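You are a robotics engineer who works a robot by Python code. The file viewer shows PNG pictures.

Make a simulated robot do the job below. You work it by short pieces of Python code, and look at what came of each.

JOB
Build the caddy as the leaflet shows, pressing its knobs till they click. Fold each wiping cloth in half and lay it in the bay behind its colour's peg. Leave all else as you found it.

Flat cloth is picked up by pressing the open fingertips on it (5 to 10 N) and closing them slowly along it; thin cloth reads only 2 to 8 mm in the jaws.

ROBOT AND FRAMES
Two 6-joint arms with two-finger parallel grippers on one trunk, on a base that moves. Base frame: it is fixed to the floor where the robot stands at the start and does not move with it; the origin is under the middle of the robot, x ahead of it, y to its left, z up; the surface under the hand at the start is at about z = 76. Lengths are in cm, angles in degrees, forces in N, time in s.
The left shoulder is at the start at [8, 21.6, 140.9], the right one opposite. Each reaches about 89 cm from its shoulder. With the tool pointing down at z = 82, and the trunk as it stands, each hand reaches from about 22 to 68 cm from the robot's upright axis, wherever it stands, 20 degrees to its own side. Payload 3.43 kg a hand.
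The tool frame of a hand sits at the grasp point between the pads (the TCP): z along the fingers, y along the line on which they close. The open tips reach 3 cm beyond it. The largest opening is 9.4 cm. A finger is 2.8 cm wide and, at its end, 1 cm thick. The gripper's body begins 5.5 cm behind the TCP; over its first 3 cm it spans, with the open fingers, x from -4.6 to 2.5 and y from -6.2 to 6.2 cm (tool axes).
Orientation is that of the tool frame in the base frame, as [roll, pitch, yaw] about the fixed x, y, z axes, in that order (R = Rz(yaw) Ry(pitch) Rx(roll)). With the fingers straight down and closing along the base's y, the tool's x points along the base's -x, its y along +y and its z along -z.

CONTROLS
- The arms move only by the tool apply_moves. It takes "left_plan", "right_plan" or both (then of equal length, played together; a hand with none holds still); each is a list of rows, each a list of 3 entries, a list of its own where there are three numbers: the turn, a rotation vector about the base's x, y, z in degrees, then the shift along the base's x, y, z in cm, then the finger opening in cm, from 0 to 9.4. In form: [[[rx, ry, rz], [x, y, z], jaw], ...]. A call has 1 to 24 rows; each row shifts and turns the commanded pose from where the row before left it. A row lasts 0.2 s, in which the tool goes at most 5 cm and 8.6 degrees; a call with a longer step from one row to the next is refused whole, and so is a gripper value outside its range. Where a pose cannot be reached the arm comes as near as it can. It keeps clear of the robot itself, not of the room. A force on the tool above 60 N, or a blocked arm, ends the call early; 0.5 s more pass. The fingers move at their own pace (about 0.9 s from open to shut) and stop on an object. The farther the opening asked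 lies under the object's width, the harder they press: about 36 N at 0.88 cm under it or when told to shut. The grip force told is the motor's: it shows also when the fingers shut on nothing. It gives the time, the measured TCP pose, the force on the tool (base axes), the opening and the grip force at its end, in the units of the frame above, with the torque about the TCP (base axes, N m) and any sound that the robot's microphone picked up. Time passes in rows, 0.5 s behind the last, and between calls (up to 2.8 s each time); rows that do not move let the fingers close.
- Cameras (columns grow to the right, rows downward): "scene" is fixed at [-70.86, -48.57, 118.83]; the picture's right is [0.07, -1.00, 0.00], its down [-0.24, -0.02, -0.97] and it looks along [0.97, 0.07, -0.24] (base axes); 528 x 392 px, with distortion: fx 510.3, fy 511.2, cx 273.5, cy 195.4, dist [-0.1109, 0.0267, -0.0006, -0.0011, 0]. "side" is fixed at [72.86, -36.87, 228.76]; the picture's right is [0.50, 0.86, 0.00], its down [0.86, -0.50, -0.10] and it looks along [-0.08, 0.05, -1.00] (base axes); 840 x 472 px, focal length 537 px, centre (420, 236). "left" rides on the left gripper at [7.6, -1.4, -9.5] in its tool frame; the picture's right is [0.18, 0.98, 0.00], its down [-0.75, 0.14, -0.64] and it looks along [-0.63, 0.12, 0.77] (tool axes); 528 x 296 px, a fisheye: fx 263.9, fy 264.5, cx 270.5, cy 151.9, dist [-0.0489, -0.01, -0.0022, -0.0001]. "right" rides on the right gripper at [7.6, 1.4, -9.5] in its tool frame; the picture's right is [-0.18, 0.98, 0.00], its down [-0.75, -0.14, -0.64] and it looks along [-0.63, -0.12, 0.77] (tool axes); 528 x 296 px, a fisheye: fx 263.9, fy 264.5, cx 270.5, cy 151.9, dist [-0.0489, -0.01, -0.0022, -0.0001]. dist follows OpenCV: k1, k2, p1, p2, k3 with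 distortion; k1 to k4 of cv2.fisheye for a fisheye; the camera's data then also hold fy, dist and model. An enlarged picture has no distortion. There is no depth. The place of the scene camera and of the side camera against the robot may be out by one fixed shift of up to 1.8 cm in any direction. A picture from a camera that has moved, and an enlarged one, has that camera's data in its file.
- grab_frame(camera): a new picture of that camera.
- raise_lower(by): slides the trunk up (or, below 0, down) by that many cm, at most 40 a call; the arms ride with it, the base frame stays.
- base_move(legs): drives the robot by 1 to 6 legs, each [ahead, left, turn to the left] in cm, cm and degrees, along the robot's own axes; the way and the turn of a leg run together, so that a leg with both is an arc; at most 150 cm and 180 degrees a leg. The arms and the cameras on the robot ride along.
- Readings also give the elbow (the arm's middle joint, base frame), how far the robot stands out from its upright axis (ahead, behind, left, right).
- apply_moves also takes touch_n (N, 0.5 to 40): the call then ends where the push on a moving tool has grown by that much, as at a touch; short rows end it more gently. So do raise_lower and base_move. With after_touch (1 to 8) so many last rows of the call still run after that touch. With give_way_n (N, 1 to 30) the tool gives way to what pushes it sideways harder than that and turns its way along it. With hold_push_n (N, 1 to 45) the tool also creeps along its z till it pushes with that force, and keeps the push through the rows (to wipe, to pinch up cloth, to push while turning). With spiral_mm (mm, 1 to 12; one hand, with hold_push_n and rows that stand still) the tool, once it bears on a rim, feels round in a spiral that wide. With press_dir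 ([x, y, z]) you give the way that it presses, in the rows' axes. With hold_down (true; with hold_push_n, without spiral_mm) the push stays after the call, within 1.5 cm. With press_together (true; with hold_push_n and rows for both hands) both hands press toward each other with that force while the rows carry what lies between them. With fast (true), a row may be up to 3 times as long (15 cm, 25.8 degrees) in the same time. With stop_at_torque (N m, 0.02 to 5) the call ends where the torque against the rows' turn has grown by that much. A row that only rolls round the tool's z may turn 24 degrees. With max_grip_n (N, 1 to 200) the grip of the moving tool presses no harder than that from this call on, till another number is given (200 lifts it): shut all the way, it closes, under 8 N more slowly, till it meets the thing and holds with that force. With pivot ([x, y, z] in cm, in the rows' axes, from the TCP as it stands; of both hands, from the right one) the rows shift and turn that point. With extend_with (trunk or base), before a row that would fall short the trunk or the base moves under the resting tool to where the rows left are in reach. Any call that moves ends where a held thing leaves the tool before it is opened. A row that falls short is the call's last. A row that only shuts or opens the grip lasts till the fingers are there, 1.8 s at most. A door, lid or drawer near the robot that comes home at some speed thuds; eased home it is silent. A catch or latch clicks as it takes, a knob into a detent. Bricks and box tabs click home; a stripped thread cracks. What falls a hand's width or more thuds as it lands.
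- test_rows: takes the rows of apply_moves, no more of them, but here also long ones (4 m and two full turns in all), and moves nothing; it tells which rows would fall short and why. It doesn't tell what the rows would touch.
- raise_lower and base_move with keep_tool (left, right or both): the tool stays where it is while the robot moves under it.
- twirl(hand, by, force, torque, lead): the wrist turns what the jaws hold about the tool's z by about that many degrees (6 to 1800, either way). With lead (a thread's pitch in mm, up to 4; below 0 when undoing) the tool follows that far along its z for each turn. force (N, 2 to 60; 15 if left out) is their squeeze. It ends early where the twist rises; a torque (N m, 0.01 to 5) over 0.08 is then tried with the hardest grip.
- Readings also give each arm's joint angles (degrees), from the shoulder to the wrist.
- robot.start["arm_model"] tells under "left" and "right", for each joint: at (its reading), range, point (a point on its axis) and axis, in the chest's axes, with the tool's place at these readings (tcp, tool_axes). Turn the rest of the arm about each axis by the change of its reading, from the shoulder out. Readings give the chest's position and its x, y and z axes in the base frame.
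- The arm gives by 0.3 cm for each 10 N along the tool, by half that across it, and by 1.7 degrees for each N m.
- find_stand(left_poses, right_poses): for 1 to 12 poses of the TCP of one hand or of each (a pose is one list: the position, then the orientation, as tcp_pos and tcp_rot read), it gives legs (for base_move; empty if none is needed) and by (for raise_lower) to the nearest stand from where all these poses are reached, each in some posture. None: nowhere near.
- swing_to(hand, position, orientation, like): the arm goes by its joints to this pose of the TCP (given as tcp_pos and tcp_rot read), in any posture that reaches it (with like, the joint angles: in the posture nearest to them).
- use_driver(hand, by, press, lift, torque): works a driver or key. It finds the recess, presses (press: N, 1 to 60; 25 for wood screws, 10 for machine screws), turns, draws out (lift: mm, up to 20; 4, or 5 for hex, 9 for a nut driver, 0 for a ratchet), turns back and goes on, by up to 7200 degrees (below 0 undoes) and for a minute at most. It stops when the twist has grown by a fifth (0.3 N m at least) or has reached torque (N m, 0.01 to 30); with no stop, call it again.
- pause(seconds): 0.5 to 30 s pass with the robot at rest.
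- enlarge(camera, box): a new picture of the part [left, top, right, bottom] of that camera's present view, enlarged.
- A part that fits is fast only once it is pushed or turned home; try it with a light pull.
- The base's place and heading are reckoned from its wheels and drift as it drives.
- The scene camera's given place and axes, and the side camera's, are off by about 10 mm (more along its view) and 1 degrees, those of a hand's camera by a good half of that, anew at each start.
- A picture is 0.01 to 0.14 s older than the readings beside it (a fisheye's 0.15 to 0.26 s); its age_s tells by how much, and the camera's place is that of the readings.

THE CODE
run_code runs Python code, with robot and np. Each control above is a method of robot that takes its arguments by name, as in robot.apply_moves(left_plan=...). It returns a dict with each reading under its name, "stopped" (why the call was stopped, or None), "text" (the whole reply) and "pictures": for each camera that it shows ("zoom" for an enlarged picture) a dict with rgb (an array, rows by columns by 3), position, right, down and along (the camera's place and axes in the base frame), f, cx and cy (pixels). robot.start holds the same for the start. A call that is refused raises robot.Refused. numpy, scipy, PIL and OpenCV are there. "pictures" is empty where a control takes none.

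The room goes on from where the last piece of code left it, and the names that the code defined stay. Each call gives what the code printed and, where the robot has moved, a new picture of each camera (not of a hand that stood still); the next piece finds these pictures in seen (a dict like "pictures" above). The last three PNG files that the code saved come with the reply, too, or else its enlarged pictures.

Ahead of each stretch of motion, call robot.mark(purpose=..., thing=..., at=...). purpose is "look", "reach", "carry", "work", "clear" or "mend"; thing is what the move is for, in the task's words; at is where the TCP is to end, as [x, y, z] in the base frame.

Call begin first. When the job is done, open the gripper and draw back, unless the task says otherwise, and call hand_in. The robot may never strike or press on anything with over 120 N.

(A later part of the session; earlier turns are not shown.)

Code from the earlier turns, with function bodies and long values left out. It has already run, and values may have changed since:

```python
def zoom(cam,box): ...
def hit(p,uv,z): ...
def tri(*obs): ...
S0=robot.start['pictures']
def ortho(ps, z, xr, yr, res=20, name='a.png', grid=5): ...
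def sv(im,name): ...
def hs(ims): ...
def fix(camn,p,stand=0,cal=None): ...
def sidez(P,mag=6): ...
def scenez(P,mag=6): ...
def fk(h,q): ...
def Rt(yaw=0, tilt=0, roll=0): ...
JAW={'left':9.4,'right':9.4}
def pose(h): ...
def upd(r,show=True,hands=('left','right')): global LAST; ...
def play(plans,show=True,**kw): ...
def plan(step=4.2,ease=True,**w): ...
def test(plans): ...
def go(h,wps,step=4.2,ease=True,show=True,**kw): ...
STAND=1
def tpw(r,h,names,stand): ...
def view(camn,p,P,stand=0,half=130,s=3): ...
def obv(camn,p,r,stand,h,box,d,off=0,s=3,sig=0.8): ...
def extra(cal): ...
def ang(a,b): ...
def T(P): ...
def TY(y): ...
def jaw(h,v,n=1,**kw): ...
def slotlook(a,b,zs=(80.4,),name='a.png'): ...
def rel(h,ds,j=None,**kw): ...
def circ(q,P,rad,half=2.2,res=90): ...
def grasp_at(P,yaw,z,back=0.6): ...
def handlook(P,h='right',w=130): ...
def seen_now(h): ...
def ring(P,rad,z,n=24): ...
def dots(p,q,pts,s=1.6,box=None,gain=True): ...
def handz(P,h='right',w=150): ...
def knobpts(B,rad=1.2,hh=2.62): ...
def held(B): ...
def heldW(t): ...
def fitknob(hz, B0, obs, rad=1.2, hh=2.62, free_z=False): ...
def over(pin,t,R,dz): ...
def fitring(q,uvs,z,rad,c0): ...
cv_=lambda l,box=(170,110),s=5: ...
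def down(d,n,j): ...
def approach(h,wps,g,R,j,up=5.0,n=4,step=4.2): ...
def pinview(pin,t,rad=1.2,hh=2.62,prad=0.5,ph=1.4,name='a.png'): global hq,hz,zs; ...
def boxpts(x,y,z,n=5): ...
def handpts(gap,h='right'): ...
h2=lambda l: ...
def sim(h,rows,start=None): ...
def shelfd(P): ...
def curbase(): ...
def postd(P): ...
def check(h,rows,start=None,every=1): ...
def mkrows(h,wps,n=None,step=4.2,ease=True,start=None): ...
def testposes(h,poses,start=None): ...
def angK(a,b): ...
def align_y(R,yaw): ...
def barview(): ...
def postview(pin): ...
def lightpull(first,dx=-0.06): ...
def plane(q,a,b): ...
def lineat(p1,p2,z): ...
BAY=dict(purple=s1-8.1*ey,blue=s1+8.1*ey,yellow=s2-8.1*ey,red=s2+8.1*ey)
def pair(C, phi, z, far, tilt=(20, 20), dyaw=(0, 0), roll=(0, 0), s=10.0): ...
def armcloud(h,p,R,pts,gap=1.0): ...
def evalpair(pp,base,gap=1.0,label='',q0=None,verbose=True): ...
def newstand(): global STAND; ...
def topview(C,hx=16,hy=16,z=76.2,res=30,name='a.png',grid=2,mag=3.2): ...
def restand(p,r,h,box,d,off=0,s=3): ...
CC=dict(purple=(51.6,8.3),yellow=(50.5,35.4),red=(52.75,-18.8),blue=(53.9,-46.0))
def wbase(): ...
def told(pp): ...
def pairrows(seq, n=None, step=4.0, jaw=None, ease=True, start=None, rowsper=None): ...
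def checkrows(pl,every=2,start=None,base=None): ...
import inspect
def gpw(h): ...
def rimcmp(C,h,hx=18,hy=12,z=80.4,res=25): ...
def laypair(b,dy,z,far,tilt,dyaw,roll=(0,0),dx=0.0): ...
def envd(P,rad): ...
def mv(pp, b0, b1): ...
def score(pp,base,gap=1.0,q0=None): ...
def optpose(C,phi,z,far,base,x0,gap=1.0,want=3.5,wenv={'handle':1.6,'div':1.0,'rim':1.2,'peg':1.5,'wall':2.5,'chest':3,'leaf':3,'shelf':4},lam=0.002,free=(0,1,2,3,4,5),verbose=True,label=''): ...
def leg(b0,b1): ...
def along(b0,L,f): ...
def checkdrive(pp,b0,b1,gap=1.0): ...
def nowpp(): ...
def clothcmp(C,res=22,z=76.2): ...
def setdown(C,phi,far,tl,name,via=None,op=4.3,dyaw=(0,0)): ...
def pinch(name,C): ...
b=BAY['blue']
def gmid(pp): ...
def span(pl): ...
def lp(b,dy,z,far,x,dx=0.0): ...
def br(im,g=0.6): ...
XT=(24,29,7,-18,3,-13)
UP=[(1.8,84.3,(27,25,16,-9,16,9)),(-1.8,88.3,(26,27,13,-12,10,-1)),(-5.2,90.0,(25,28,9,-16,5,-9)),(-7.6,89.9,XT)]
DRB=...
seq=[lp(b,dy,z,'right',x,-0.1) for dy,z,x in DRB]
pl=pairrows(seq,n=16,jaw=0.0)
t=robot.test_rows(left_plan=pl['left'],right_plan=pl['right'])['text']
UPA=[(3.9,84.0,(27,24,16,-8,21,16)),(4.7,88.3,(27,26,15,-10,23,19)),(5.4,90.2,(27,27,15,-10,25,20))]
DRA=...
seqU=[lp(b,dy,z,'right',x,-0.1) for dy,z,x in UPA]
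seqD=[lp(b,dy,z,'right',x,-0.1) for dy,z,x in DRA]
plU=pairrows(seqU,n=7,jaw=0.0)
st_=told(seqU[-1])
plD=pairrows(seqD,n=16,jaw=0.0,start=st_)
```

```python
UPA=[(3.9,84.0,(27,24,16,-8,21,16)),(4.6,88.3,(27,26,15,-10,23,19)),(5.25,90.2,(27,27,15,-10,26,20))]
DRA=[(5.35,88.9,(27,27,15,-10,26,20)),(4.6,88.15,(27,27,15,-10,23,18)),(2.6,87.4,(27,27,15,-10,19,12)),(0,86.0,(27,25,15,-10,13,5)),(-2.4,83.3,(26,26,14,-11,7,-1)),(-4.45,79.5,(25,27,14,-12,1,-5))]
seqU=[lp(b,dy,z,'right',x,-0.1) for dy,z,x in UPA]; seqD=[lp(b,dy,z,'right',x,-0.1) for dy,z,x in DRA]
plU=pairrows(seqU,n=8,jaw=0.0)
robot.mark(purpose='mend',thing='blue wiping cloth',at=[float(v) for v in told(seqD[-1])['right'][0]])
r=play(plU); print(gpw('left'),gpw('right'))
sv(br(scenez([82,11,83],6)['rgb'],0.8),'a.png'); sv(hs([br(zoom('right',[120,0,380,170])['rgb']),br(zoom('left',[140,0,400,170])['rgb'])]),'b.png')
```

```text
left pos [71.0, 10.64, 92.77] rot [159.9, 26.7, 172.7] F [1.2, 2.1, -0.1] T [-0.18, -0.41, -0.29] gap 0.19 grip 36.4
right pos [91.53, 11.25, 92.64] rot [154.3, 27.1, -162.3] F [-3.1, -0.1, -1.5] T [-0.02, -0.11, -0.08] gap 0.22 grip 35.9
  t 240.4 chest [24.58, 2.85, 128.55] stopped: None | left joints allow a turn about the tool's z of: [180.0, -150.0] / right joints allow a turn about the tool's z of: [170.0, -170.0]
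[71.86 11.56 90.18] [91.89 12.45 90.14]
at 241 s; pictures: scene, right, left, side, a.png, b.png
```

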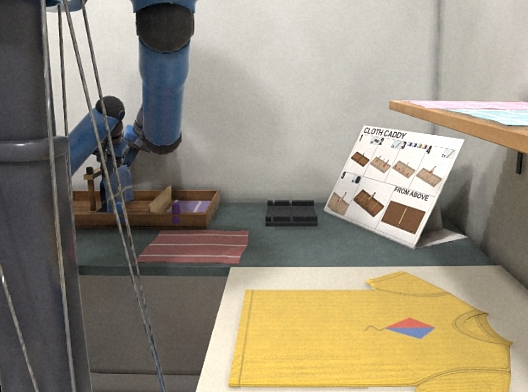

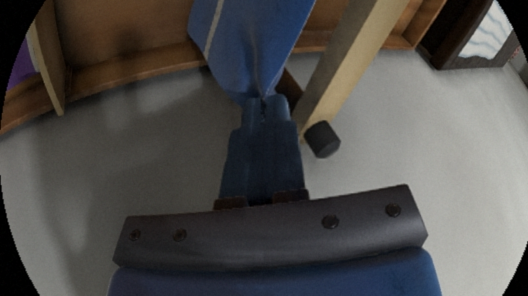

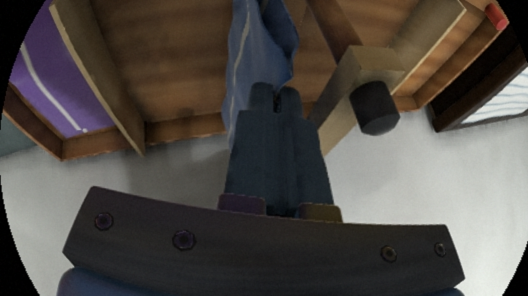

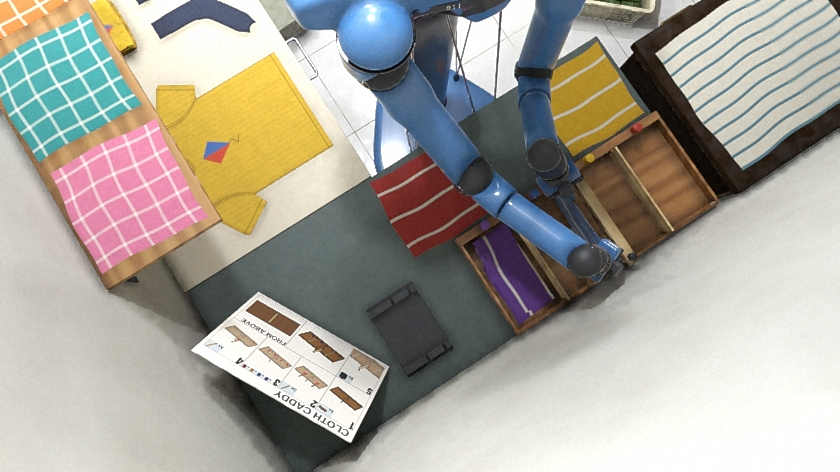

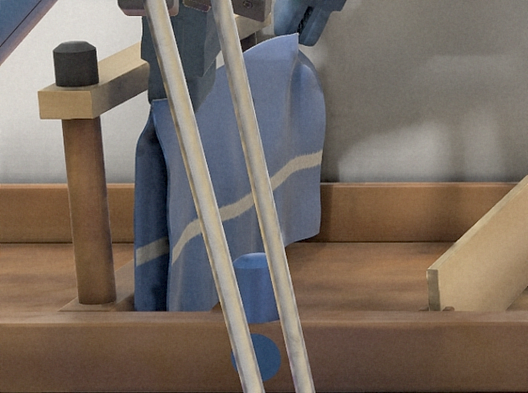

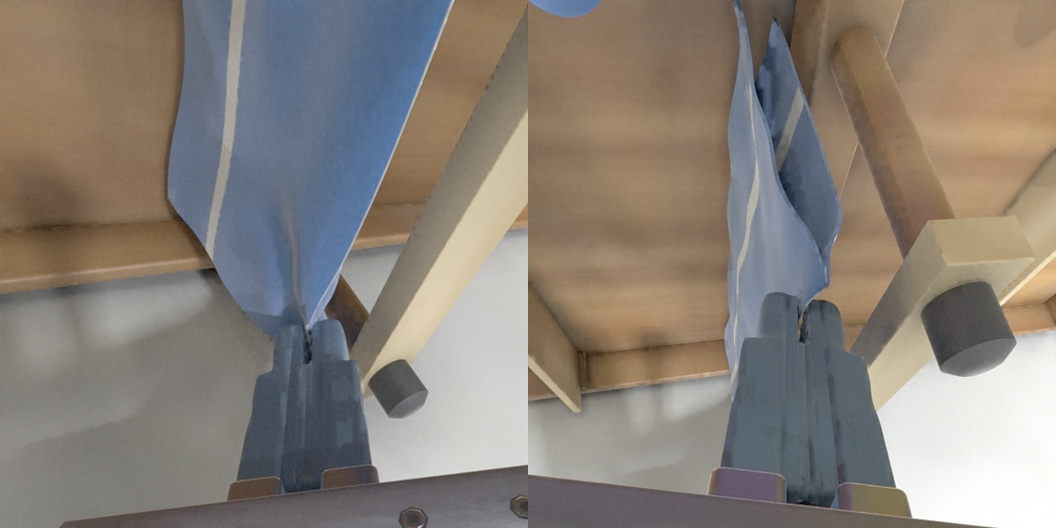

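```python
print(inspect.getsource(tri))
zs_=scenez([82,11,83],6); zr_=zoom('right',[120,0,380,170]); zl_=zoom('left',[140,0,400,170])
print(tri([(fix('scene',zs_),(320,234)),(fix('right',zr_,STAND),(168,198))]))
for px in((738-528,0),(776-528,18)):
    print([hit(fix('left',zl_,STAND),px,z).round(1) for z in(77.5,78.5,79.5)])
```

```text
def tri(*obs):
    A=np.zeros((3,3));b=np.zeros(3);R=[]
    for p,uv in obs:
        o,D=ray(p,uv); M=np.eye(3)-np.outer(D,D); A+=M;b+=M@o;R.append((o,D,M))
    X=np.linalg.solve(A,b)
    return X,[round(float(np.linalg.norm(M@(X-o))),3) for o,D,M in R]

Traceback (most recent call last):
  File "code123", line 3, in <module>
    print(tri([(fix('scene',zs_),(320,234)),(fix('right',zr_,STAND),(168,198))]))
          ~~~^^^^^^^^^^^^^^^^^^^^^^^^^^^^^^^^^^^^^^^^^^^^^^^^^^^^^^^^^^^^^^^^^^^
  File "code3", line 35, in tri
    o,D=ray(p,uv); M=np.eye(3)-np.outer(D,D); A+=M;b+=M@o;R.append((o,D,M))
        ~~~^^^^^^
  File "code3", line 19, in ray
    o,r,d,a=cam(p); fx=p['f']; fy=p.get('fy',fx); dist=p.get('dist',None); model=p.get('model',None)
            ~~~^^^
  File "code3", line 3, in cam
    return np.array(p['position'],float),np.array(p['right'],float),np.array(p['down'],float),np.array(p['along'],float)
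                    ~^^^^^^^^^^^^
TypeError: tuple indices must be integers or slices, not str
at 242 s; pictures: 514_zoom.png, 515_zoom.png, 516_zoom.png
```

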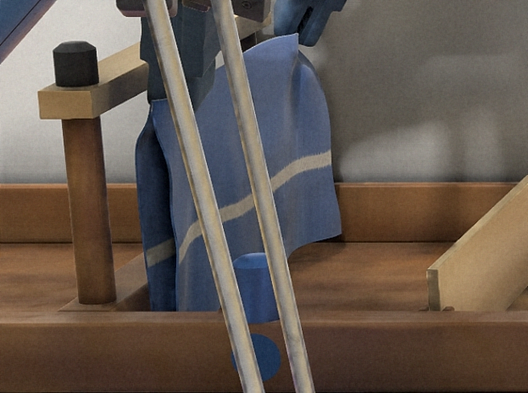

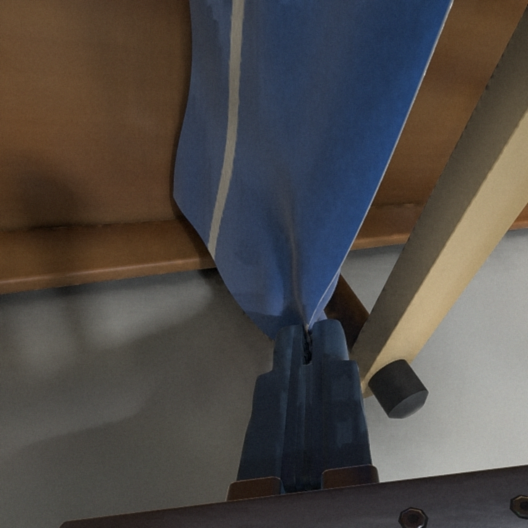

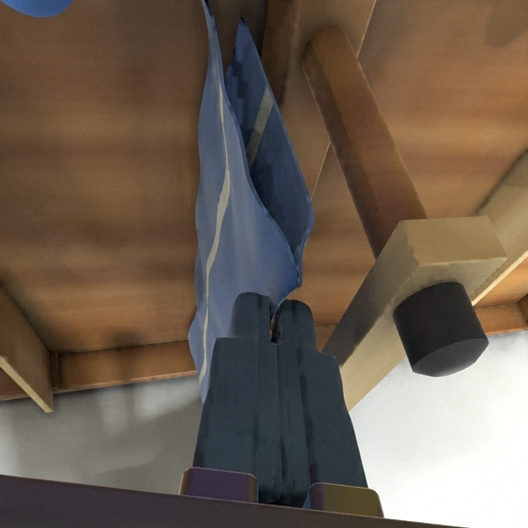

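```python
print(tri((fix('scene',zs_),(342,233)),(fix('right',zr_,STAND),(173,195))))
for px in((203,0),(241,18)):
    print([hit(fix('left',zl_,STAND),px,z).round(1) for z in(77.5,78.5,79.5)])
zs_=scenez([82,11,83],6); zr_=zoom('right',[120,0,380,170]); sv(hs([br(zs_['rgb'],0.8),br(zr_['rgb'])]),'a.png')
```

```text
(array([94.25, 11.45, 78.01]), [0.072, 0.072])
[array([70.2, 11.5, 77.5]), array([69.8, 11.3, 78.5]), array([69.3, 11.1, 79.5])]
[array([70.7, 13. , 77.5]), array([70.2, 12.7, 78.5]), array([69.7, 12.4, 79.5])]
at 242 s; pictures: a.png
```

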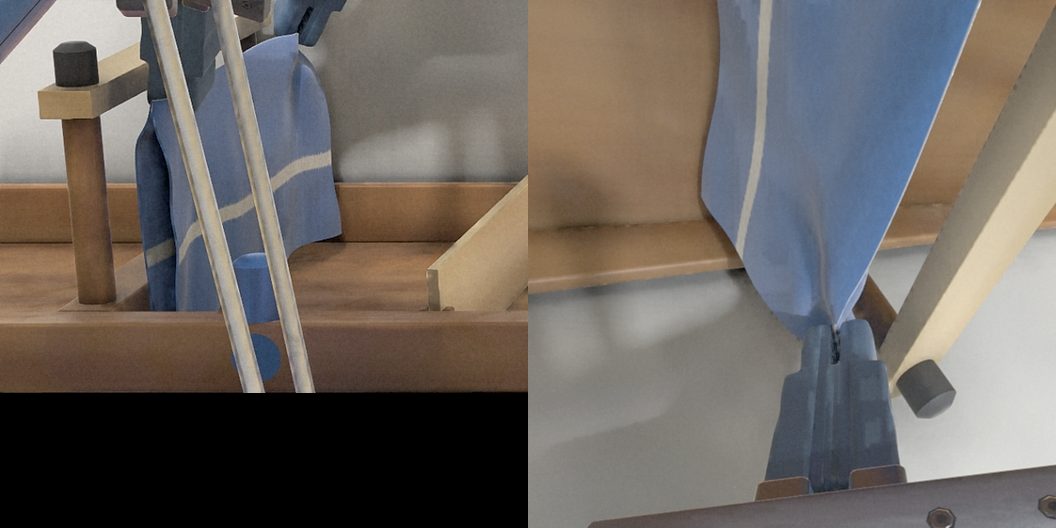

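```python
DRA=[(5.3,89.0,(27,27,15,-10,26,20)),(4.4,88.2,(27,27,15,-10,23,18)),(2.4,87.5,(27,27,15,-10,19,12)),(-0.2,86.1,(27,25,15,-10,13,5)),(-2.6,83.4,(26,26,14,-11,7,-1)),(-4.45,79.6,(25,27,14,-12,1,-5))]
seqD=[lp(b,dy,z,'right',x,-0.1) for dy,z,x in DRA]
plD=pairrows(seqD,n=14,jaw=0.0); t=robot.test_rows(left_plan=plD['left'],right_plan=plD['right'])['text']; print(t)
if t.startswith('every'):
    r=play(plD); print(gpw('left'),gpw('right'))
    p=dict(seen_now('right')); p['rgb']=br(p['rgb'])
    A=ortho(fix('right',p,STAND),77.2,(68,99),(-3,17),res=28,name=None,grid=2)
    p=dict(seen_now('left')); p['rgb']=br(p['rgb'])
    C_=ortho(fix('left',p,STAND),77.2,(68,99),(-3,17),res=28,name=None,grid=2)
    q=dict(sidez([83,7,77],3.2)); q['rgb']=br(q['rgb'])
    B_=ortho(fix('side',q),77.2,(68,99),(-3,17),res=28,name=None,grid=2)
    sv(hs([A,C_,B_]),'b.png'); sv(br(scenez([82,7,81],6)['rgb'],0.8),'a.png')
```

```text
every row is in reach
left pos [71.51, 1.97, 82.34] rot [-175.3, 27.1, 170.5] F [2.4, 3.1, 3.0] T [-0.24, 0.15, 0.22] gap 0.19 grip 36.3
right pos [91.61, 2.37, 82.36] rot [178.8, 25.0, -163.4] F [-3.2, 0.6, -0.6] T [-0.09, -0.01, 0.05] gap 0.22 grip 36.5
  t 245.2 chest [24.59, 2.85, 128.55] stopped: None | left joints allow a turn about the tool's z of: [190.0, -80.0] / right joints allow a turn about the tool's z of: [170.0, -170.0]
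[72.29  1.77 79.62] [92.31  2.55 79.62]
at 245 s; pictures: scene, right, left, side, b.png, a.png
```

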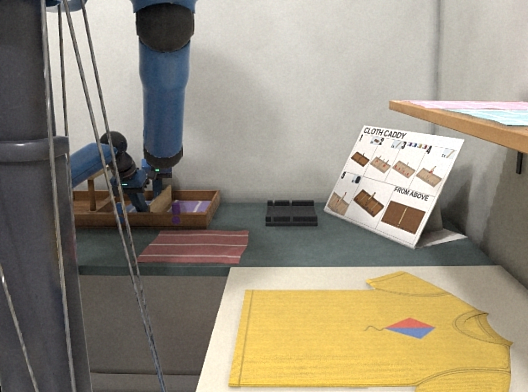

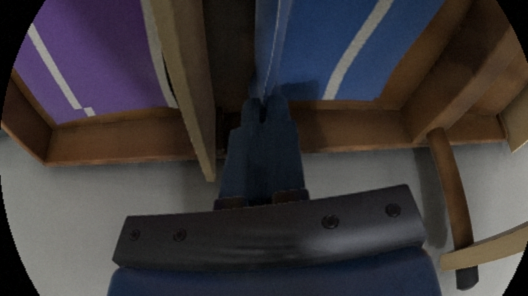

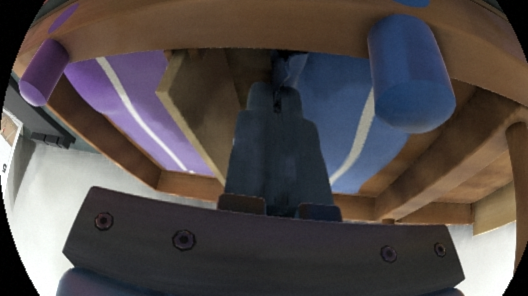

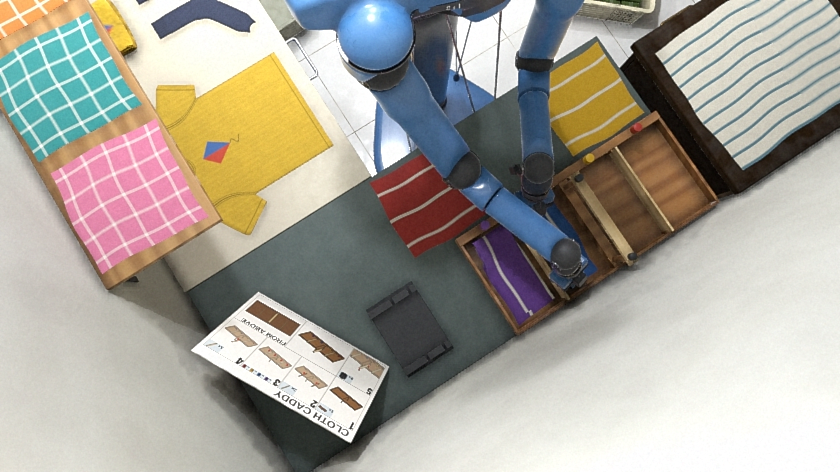

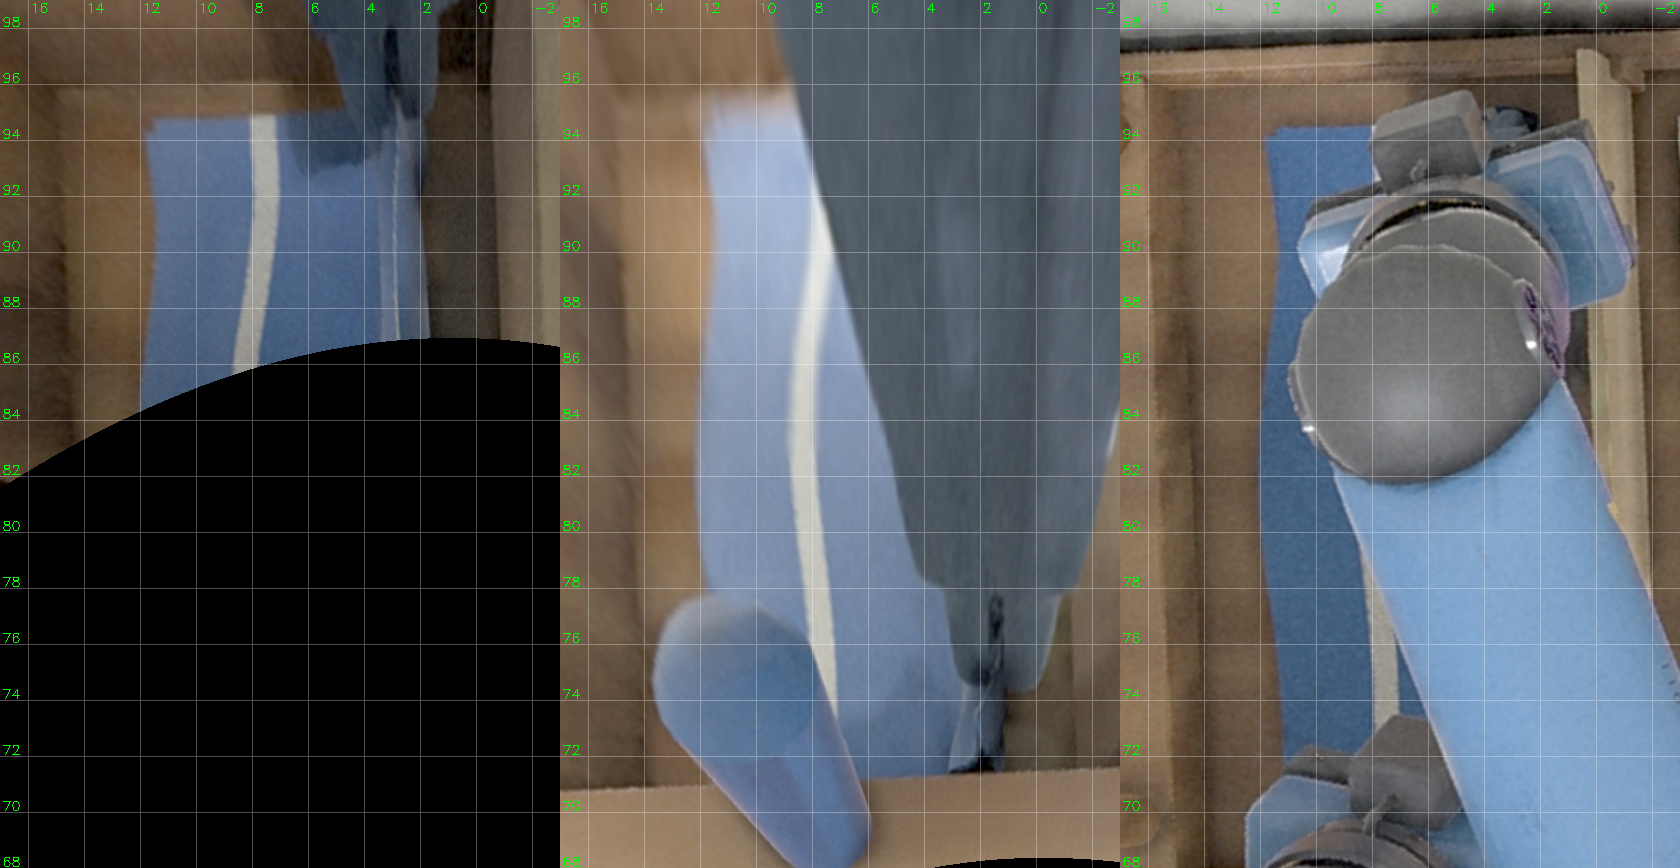

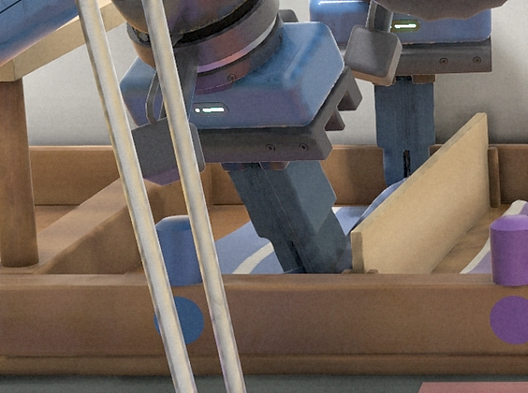

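```python
bR=BAY['red']; cz=wbase()[3]
for bl in[(21.5,7,30,cz),(22.5,7,26,cz),(23.5,8,20,cz),(21.5,7,30,125)]:
    print(bl)
    for dy,z,x in((3.5,97.4,(30,28,20,0,0,0)),(7.0,89,(30,26,20,0,0,0)),(0,85,(30,26,20,0,0,0)),(-4.4,79.5,(30,26,20,0,0,0))):
        evalpair(lp(bR,dy,z,'right',x),bl,0.3,'  %.1f %.1f'%(dy,z))
for bp in[(12,4,-12,cz),(14,4,-5,cz),(10,6,-5,cz),(16,4,-10,cz),(12,6,0,cz)]:
    print(bp)
    for z,ro in((76.75,0),(83,6),(90,14)):
        evalpair(pair(CC['red'],-88.8,z,'right',(22,22),(0,0),(ro,ro)),bp,3.5,'  pick %.0f'%z)
im=ortho(fix('side',S0['side']),76.2,(36,69),(-35,-3),res=30,name='a.png',grid=2)
```

```text
(21.5, 7, 30, 128.55)
  3.5 97.4 L e0.0 [ -12.   28.  107.    8. -108.  -12.] R e0.0 [-20.  57.  50. -13. -80.  26.] arms 4.6 {'wall': 3.4}
  7.0 89.0 L e0.0 [ -8.  24.  98.   9. -96. -17.] R e0.8 [-22.  68.  12. -17. -54.  36.] arms 4.2 {'wall': 3.4, 'chest': 3.1}
  0.0 85.0 L e0.0 [-16.  19.  98.   5. -91. -10.] R e0.0 [-17.  48.  45. -13. -66.  27.] arms 4.2 {'wall': 3.4, 'peg': 3.8}
  -4.4 79.5 L e0.0 [-22.  15.  92.   3. -82.  -6.] R e0.0 [-14.  41.  49. -12. -62.  25.] arms 4.2 {'handle': 4.6, 'wall': 3.4, 'div': 1.0, 'rim': 1.5, 'peg': 2.2}
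(22.5, 7, 26, 128.55)
  3.5 97.4 L e0.0 [  -7.   25.  113.    8. -110.  -12.] R e0.0 [-24.  60.  44. -14. -77.  28.] arms 4.6 {'wall': 3.4}
  7.0 89.0 L e0.0 [ -3.  20. 103.   9. -99. -17.] R e1.6 [-26.  68.  12. -17. -54.  37.] arms 4.2 {'wall': 3.4, 'chest': 3.1}
  0.0 85.0 L e0.0 [-12.  15. 103.   5. -93. -11.] R e0.0 [-22.  51.  39. -14. -64.  29.] arms 4.2 {'wall': 3.4, 'peg': 3.8}
  -4.4 79.5 L e0.0 [-18.  11.  98.   3. -83.  -6.] R e0.0 [-19.  44.  44. -13. -60.  26.] arms 4.2 {'wall': 3.4, 'div': 1.0, 'rim': 1.5, 'peg': 2.2}
(23.5, 8, 20, 128.55)
  3.5 97.4 L e0.0 [  -1.   21.  120.    9. -114.  -12.] R e0.0 [-30.  63.  38. -14. -74.  28.] arms 4.6 {'wall': 3.4}
  7.0 89.0 L e0.0 [   4.   15.  111.    9. -101.  -17.] R e2.5 [-32.  68.  12. -17. -53.  36.] arms 4.2 {'wall': 3.4, 'chest': 3.1}
  0.0 85.0 L e0.0 [ -6.  10. 111.   5. -95. -10.] R e0.0 [-28.  55.  32. -14. -60.  30.] arms 4.2 {'wall': 3.4, 'peg': 3.8}
  -4.4 79.5 L e0.0 [-12.   6. 105.   2. -85.  -5.] R e0.0 [-25.  47.  38. -13. -57.  27.] arms 4.2 {'wall': 3.4, 'div': 1.0, 'rim': 1.5, 'peg': 2.2}
(21.5, 7, 30, 125)
  3.5 97.4 L e0.0 [ -12.   32.  109.    8. -113.  -11.] R e0.0 [-20.  59.  52. -13. -84.  25.] arms 4.6 {'wall': 3.4}
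  7.0 89.0 L e0.0 [  -8.   26.  100.    9. -102.  -16.] R e0.0 [-22.  70.  15. -17. -59.  34.] arms 4.2 {'wall': 3.4, 'chest': 3.1}
  0.0 85.0 L e0.0 [-16.  21. 101.   5. -97. -10.] R e0.0 [-17.  48.  51. -13. -73.  26.] arms 4.2 {'wall': 3.4, 'peg': 3.8}
  -4.4 79.5 L e0.0 [-22.  17.  97.   3. -88.  -5.] R e0.0 [-14.  41.  56. -12. -69.  23.] arms 4.2 {'handle': 2.3, 'wall': 3.4, 'div': 1.0, 'rim': 1.5, 'peg': 2.2}
(12, 4, -12, 128.55)
  pick 77 L e0.0 [-29.   3. 104.  16. -92. -45.] R e0.0 [  -9.    4.  103.  -23. -104.   79.] arms 4.4 {}
  pick 83 L e0.0 [-32.   3. 115.  11. -98. -40.] R e0.0 [  -8.    3.  116.  -22. -109.   75.] arms 4.4 {}
  pick 90 L e0.0 [ -36.    6.  126.    3. -106.  -37.] R e0.0 [  -7.    4.  128.  -21. -113.   70.] arms 4.3 {}
(14, 4, -5, 128.55)
  pick 77 L e0.0 [-37.   5. 102.  16. -91. -44.] R e0.0 [  -0.   -3.  112.  -23. -104.   77.] arms 4.4 {}
  pick 83 L e0.0 [-40.   5. 113.  11. -98. -40.] R e0.0 [   0.   -4.  124.  -22. -109.   73.] arms 4.4 {}
  pick 90 L e0.0 [ -44.    7.  123.    3. -105.  -36.] R e0.0 [   2.   -3.  136.  -21. -114.   68.] arms 4.3 {}
(10, 6, -5, 128.55)
  pick 77 L e0.0 [-35.  12.  93.  16. -90. -46.] R e0.0 [   2.    3.  104.  -22. -103.   75.] arms 4.4 {}
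  pick 83 L e0.0 [-38.  12. 105.  11. -96. -42.] R e0.0 [   3.    2.  117.  -22. -108.   71.] arms 4.4 {}
  pick 90 L e0.0 [ -41.   13.  115.    4. -103.  -38.] R e0.0 [   4.    3.  129.  -20. -112.   66.] arms 4.3 {}
(16, 4, -10, 128.55)
  pick 77 L e0.0 [-35.   0. 108.  15. -91. -41.] R e0.0 [  -6.   -4.  112.  -23. -105.   78.] arms 4.4 {}
  pick 83 L e0.0 [-38.   0. 119.  10. -98. -36.] R e0.0 [  -5.   -4.  124.  -22. -109.   74.] arms 4.4 {}
  pick 90 L e0.0 [ -43.    3.  129.    1. -106.  -33.] R e0.0 [  -4.   -3.  136.  -21. -114.   68.] arms 4.3 {}
(12, 6, 0, 128.55)
  pick 77 L e0.0 [-41.  13.  92.  16. -89. -45.] R e0.0 [   9.   -3.  111.  -22. -103.   73.] arms 4.4 {}
  pick 83 L e0.0 [-44.  12. 104.  11. -96. -41.] R e0.0 [  10.   -4.  123.  -21. -108.   69.] arms 4.4 {}
  pick 90 L e0.0 [ -47.   14.  115.    4. -103.  -37.] R e0.0 [  12.   -3.  135.  -19. -112.   64.] arms 4.3 {}
at 245 s; pictures: a.png
```

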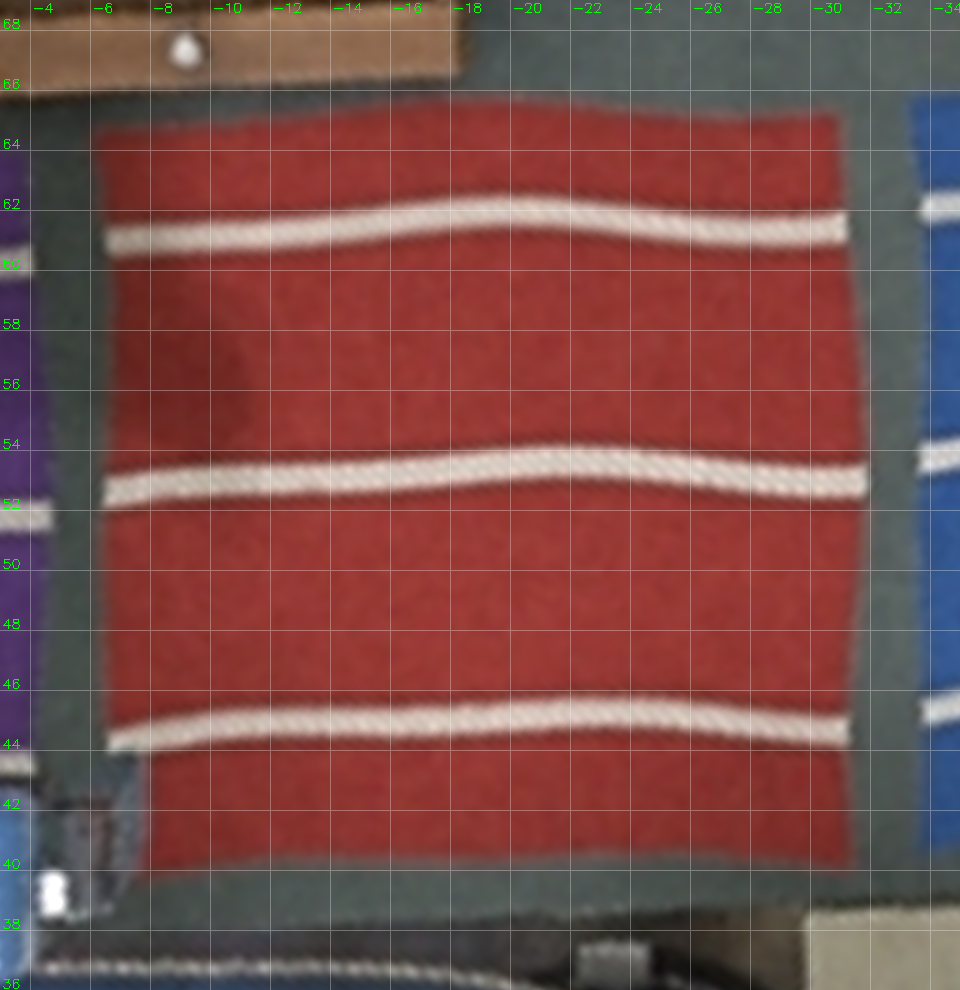

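```python
CC['red']=(52.6,-18.9); phR=-89.1
blR=(21.8,8.3,30,cz)
for dy,z,x in((3.5,97.4,(32,28,20,0,0,0)),(7.2,89,(36,26,20,0,0,0)),(7.2,89,(33,26,18,0,0,0)),(0,85,(30,26,18,0,0,0)),(-4.4,79.5,(27,25,16,0,0,0))):
    evalpair(lp(bR,dy,z,'right',x),blR,0.3,'  %.1f %.1f'%(dy,z))
wb=wbase(); bpR=(13.5,5,-3,cz); OP=4.3
HOV=mv(pair(CC['red'],phR,87,'right',(22,22),(0,0),(12,12)),bpR,wb); H_=told(HOV); print({h:H_[h][0].round(1) for h in H_})
pL,RL=pose('left'); pR,RR_=pose('right')
wr=[(pR+[-0.3,0.1,3],RR_,1.4),(pR+[-2.5,-1.5,8],RR_,1.7),(T([80,-16,91.5]),Rt(-35,24,6),2.8),(H_['right'][0],H_['right'][1],OP)]
wl=[(pL+[-0.2,0.1,3],RL,1.4),(pL+[-1,0,7.5],RL,1.7),(T([65.5,-3,91]),Rt(-50,25,4),2.8),(H_['left'][0],H_['left'][1],OP)]
JAW0=dict(JAW); JAW['left']=JAW['right']=1.4
pl=plan(step=4.0,left=wl,right=wr); JAW.update(JAW0); print(len(pl['left']))
checkrows(pl,1); print(robot.test_rows(left_plan=pl['left'],right_plan=pl['right'])['text']); L=checkdrive(HOV,wb,bpR,OP); print(L)
```

```text
3.5 97.4 L e0.0 [ -13.   27.  109.    7. -109.  -11.] R e0.0 [-19.  53.  58. -14. -82.  25.] arms 4.6 {'wall': 3.5}
  7.2 89.0 L e0.0 [ -9.  23.  99.   8. -97. -16.] R e0.0 [-22.  55.  37. -19. -61.  35.] arms 4.4 {'wall': 3.5, 'chest': 2.9}
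  7.2 89.0 L e0.0 [ -9.  23.  99.   8. -97. -16.] R e0.0 [-22.  60.  28. -19. -61.  37.] arms 4.2 {'wall': 3.5, 'chest': 2.9}
  0.0 85.0 L e0.0 [-18.  18.  99.   4. -91.  -9.] R e0.0 [-17.  46.  50. -14. -69.  29.] arms 4.1 {'wall': 3.5, 'peg': 3.8}
  -4.4 79.5 L e0.0 [-23.  15.  93.   2. -83.  -4.] R e0.0 [-14.  42.  49. -12. -66.  28.] arms 4.0 {'handle': 5.0, 'wall': 3.4, 'div': 1.2, 'rim': 1.5, 'peg': 2.2}
{'right': array([ 63.2, -31. ,  89.7]), 'left': array([ 63. , -11. ,  89.7])}
18
0 L e0.0 [-30.   0. 114.  -6. -88.  21.] R e0.0 [-23.  34.  68.  -0. -77.   3.] arms 2.9 {'wall': 3.6, 'div': 1.2, 'rim': 2.8, 'peg': 2.5}
1 L e0.0 [-30.   2. 119.  -6. -94.  21.] R e0.0 [-23.  33.  77.  -0. -85.   3.] arms 2.5 {'wall': 4.7, 'div': 2.3, 'rim': 4.6, 'peg': 3.6}
2 L e0.0 [-31.   3. 123.  -6. -99.  20.] R e0.0 [-22.  30.  85.  -1. -90.   5.] arms 1.6 {'div': 4.5, 'peg': 4.4}
3 L e0.0 [ -31.    3.  124.   -5. -100.   15.] R e0.0 [-22.  27.  90.  -3. -92.  11.] arms 1.9 {'div': 4.7, 'peg': 4.4}
4 L e0.0 [ -32.    2.  125.   -4. -100.   11.] R e0.0 [-20.  25.  95.  -5. -95.  16.] arms 2.4 {'div': 4.8, 'peg': 4.5}
5 L e0.0 [ -33.    2.  126.   -3. -101.    7.] R e0.0 [-19.  22.  99.  -7. -97.  21.] arms 2.7 {'peg': 4.8}
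6 L e0.0 [ -34.    2.  126.   -2. -102.    3.] R e0.0 [-17.  20. 103.  -8. -99.  26.] arms 3.2 {}
7 L e0.0 [ -35.    2.  126.   -2. -102.   -0.] R e0.0 [ -15.   18.  106.  -10. -101.   30.] arms 3.6 {}
8 L e0.0 [ -37.    2.  126.   -1. -103.   -4.] R e0.0 [ -13.   16.  109.  -11. -103.   34.] arms 3.9 {}
9 L e0.0 [ -38.    3.  126.   -0. -103.   -8.] R e0.0 [ -11.   14.  113.  -13. -104.   39.] arms 4.0 {}
10 L e0.0 [ -39.    3.  125.    1. -103.  -12.] R e0.0 [  -9.   11.  116.  -14. -106.   43.] arms 3.9 {}
11 L e0.0 [ -40.    4.  125.    1. -103.  -16.] R e0.0 [  -7.    9.  119.  -16. -107.   48.] arms 3.8 {}
12 L e0.0 [ -41.    4.  124.    2. -102.  -20.] R e0.0 [  -5.    6.  122.  -17. -108.   52.] arms 3.8 {}
13 L e0.0 [ -42.    5.  122.    3. -102.  -24.] R e0.0 [  -3.    3.  125.  -18. -108.   56.] arms 3.8 {'peg': 4.9}
14 L e0.0 [ -43.    6.  121.    4. -101.  -28.] R e0.0 [  -0.    1.  128.  -19. -109.   60.] arms 3.8 {'peg': 4.2}
15 L e0.0 [ -44.    7.  119.    4. -101.  -33.] R e0.0 [   3.   -2.  130.  -20. -109.   64.] arms 4.0 {'peg': 3.7}
16 L e0.0 [ -44.    8.  117.    5. -100.  -36.] R e0.0 [   5.   -4.  132.  -20. -109.   67.] arms 4.2 {'peg': 3.5}
17 L e0.0 [ -45.    8.  116.    5. -100.  -37.] R e0.0 [   6.   -5.  132.  -20. -109.   68.] arms 4.4 {'peg': 3.4}
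every row is in reach
drive [25.   3.  -3.2] L e0.0 [ -45.    8.  116.    5. -100.  -37.] R e0.0 [   6.   -5.  132.  -20. -109.   68.] arms 4.4 {'peg': 3.4}
drive [22.1  3.5 -3.1] L e0.0 [ -45.    8.  116.    5. -100.  -37.] R e0.0 [   6.   -5.  132.  -20. -109.   68.] arms 4.4 {'peg': 4.2}
drive [19.3  4.  -3.1] L e0.0 [ -45.    8.  116.    5. -100.  -37.] R e0.0 [   6.   -5.  132.  -20. -109.   68.] arms 4.4 {}
drive [16.4  4.5 -3. ] L e0.0 [ -45.    8.  116.    5. -100.  -37.] R e0.0 [   6.   -5.  132.  -20. -109.   68.] arms 4.4 {}
drive [13.5  5.  -3. ] L e0.0 [ -45.    8.  116.    5. -100.  -37.] R e0.0 [   6.   -5.  132.  -20. -109.   68.] arms 4.4 {}
[-11.62474435601688, 1.4036716549510966, 0.18253037955048645]
at 245 s; pictures: scene, side
```

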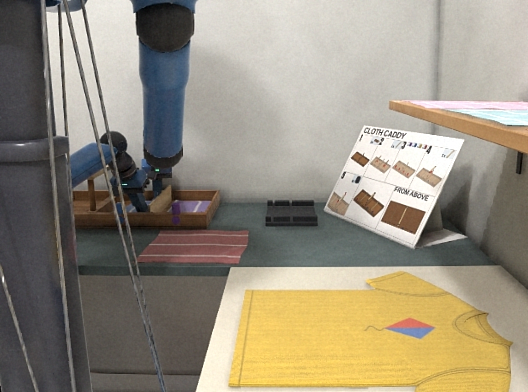

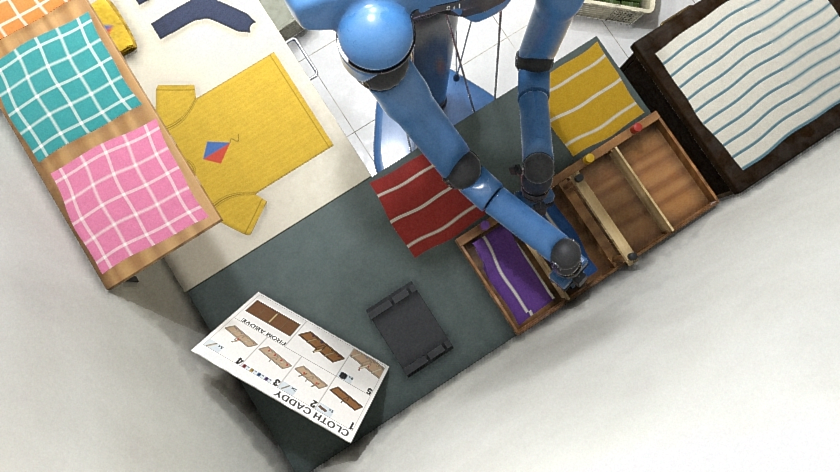

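```python
robot.mark(purpose='clear',thing='blue wiping cloth',at=[float(v) for v in H_['right'][0]])
r=play({h:[[[0,0,0],[0,0,0],1.4]]+pl[h] for h in pl})
def bayview(name,fn='b.png'):
    c=BAY[name]; q=dict(sidez([c[0],c[1],77],3.2)); q['rgb']=br(q['rgb'],0.8)
    im=ortho(fix('side',q),77.2,(c[0]-16,c[0]+16),(c[1]-11,c[1]+11),res=28,name=None,grid=2)
    if fn: sv(im,fn)
    return im
bayview('blue'); sv(br(scenez([82,7,81],6)['rgb'],0.8),'c.png')
```

```text
left pos [62.96, -11.07, 89.66] rot [168.1, 22.2, 90.6] F [1.7, 2.0, 2.3] T [-0.23, 0.41, 0.0] gap 4.4 grip 0.0
right pos [63.27, -31.05, 89.71] rot [168.0, 22.0, 90.6] F [0.9, 0.4, -0.4] T [0.02, -0.05, -0.1] gap 4.4 grip 0.2
  t 249.8 chest [24.58, 2.84, 128.55] stopped: None | left joints allow a turn about the tool's z of: [130.0, -210.0] / right joints allow a turn about the tool's z of: [100.0, -240.0]
at 250 s; pictures: scene, right, left, side, b.png, c.png
```

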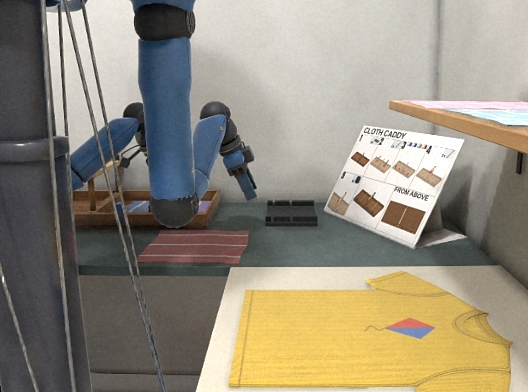

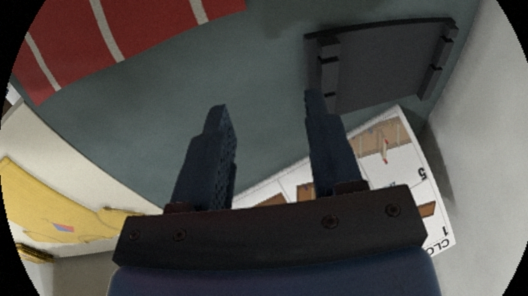

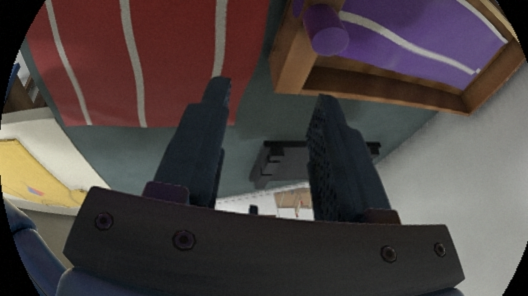

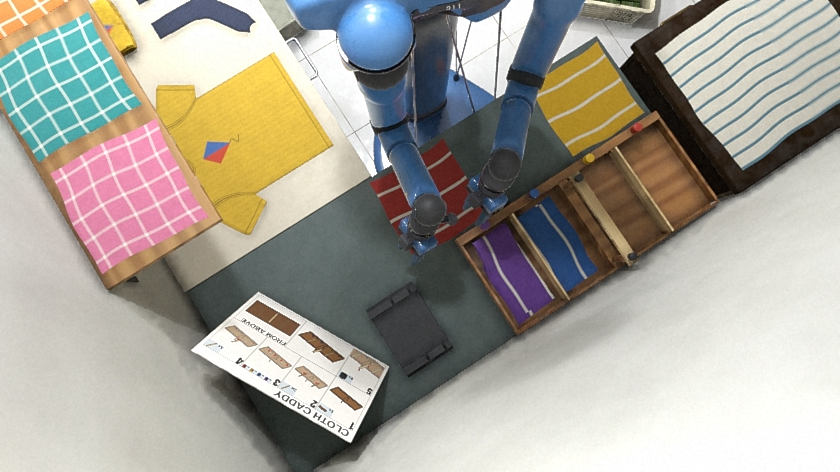

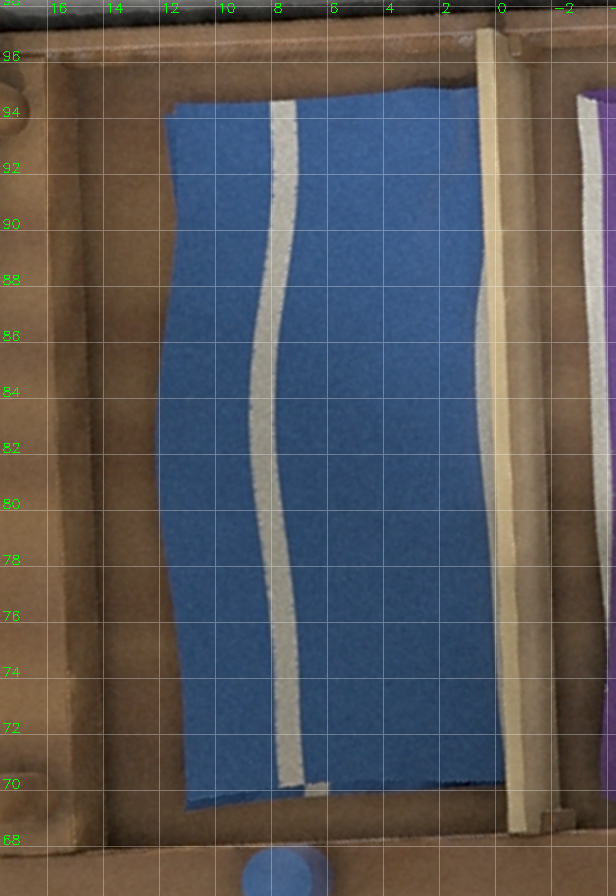

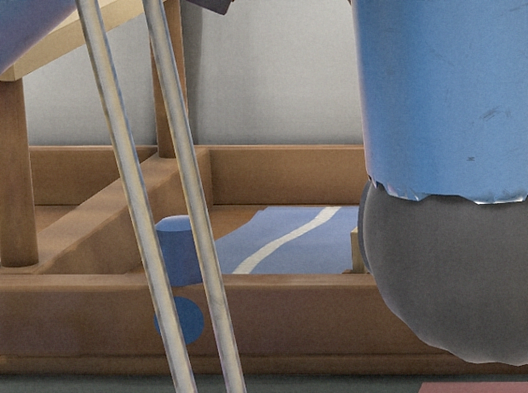

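```python
wb=wbase(); L=leg(wb,bpR)
robot.mark(purpose='reach',thing='red wiping cloth',at=[52.5,-29.0,79.4])
r=upd(robot.base_move(legs=[L])); newstand(); print(wbase(),gpw('left'),gpw('right'))
sv(hs(clothcmp(CC['red'])),'a.png'); sv(br(scenez([82,2,81],6)['rgb'],0.8),'c.png')
```

```text
left pos [51.48, -8.74, 89.67] rot [168.1, 22.2, 90.9] F [-0.2, 1.4, 1.3] T [-0.24, 0.06, 0.17] gap 4.4 grip 0.1
right pos [51.92, -28.72, 89.73] rot [168.0, 22.0, 91.0] F [-0.2, -0.7, 0.6] T [0.15, -0.05, 0.0] gap 4.4 grip 0.0
  t 251.6 chest [13.04, 4.95, 128.55] stopped: None | 
(np.float64(13.484483559524396), np.float64(5.084397283250015), np.float64(-2.8783777786124087), 128.55) [52.45 -8.77 86.97] [ 52.87 -28.74  87.03]
at 252 s; pictures: scene, right, left, side, a.png, c.png
```

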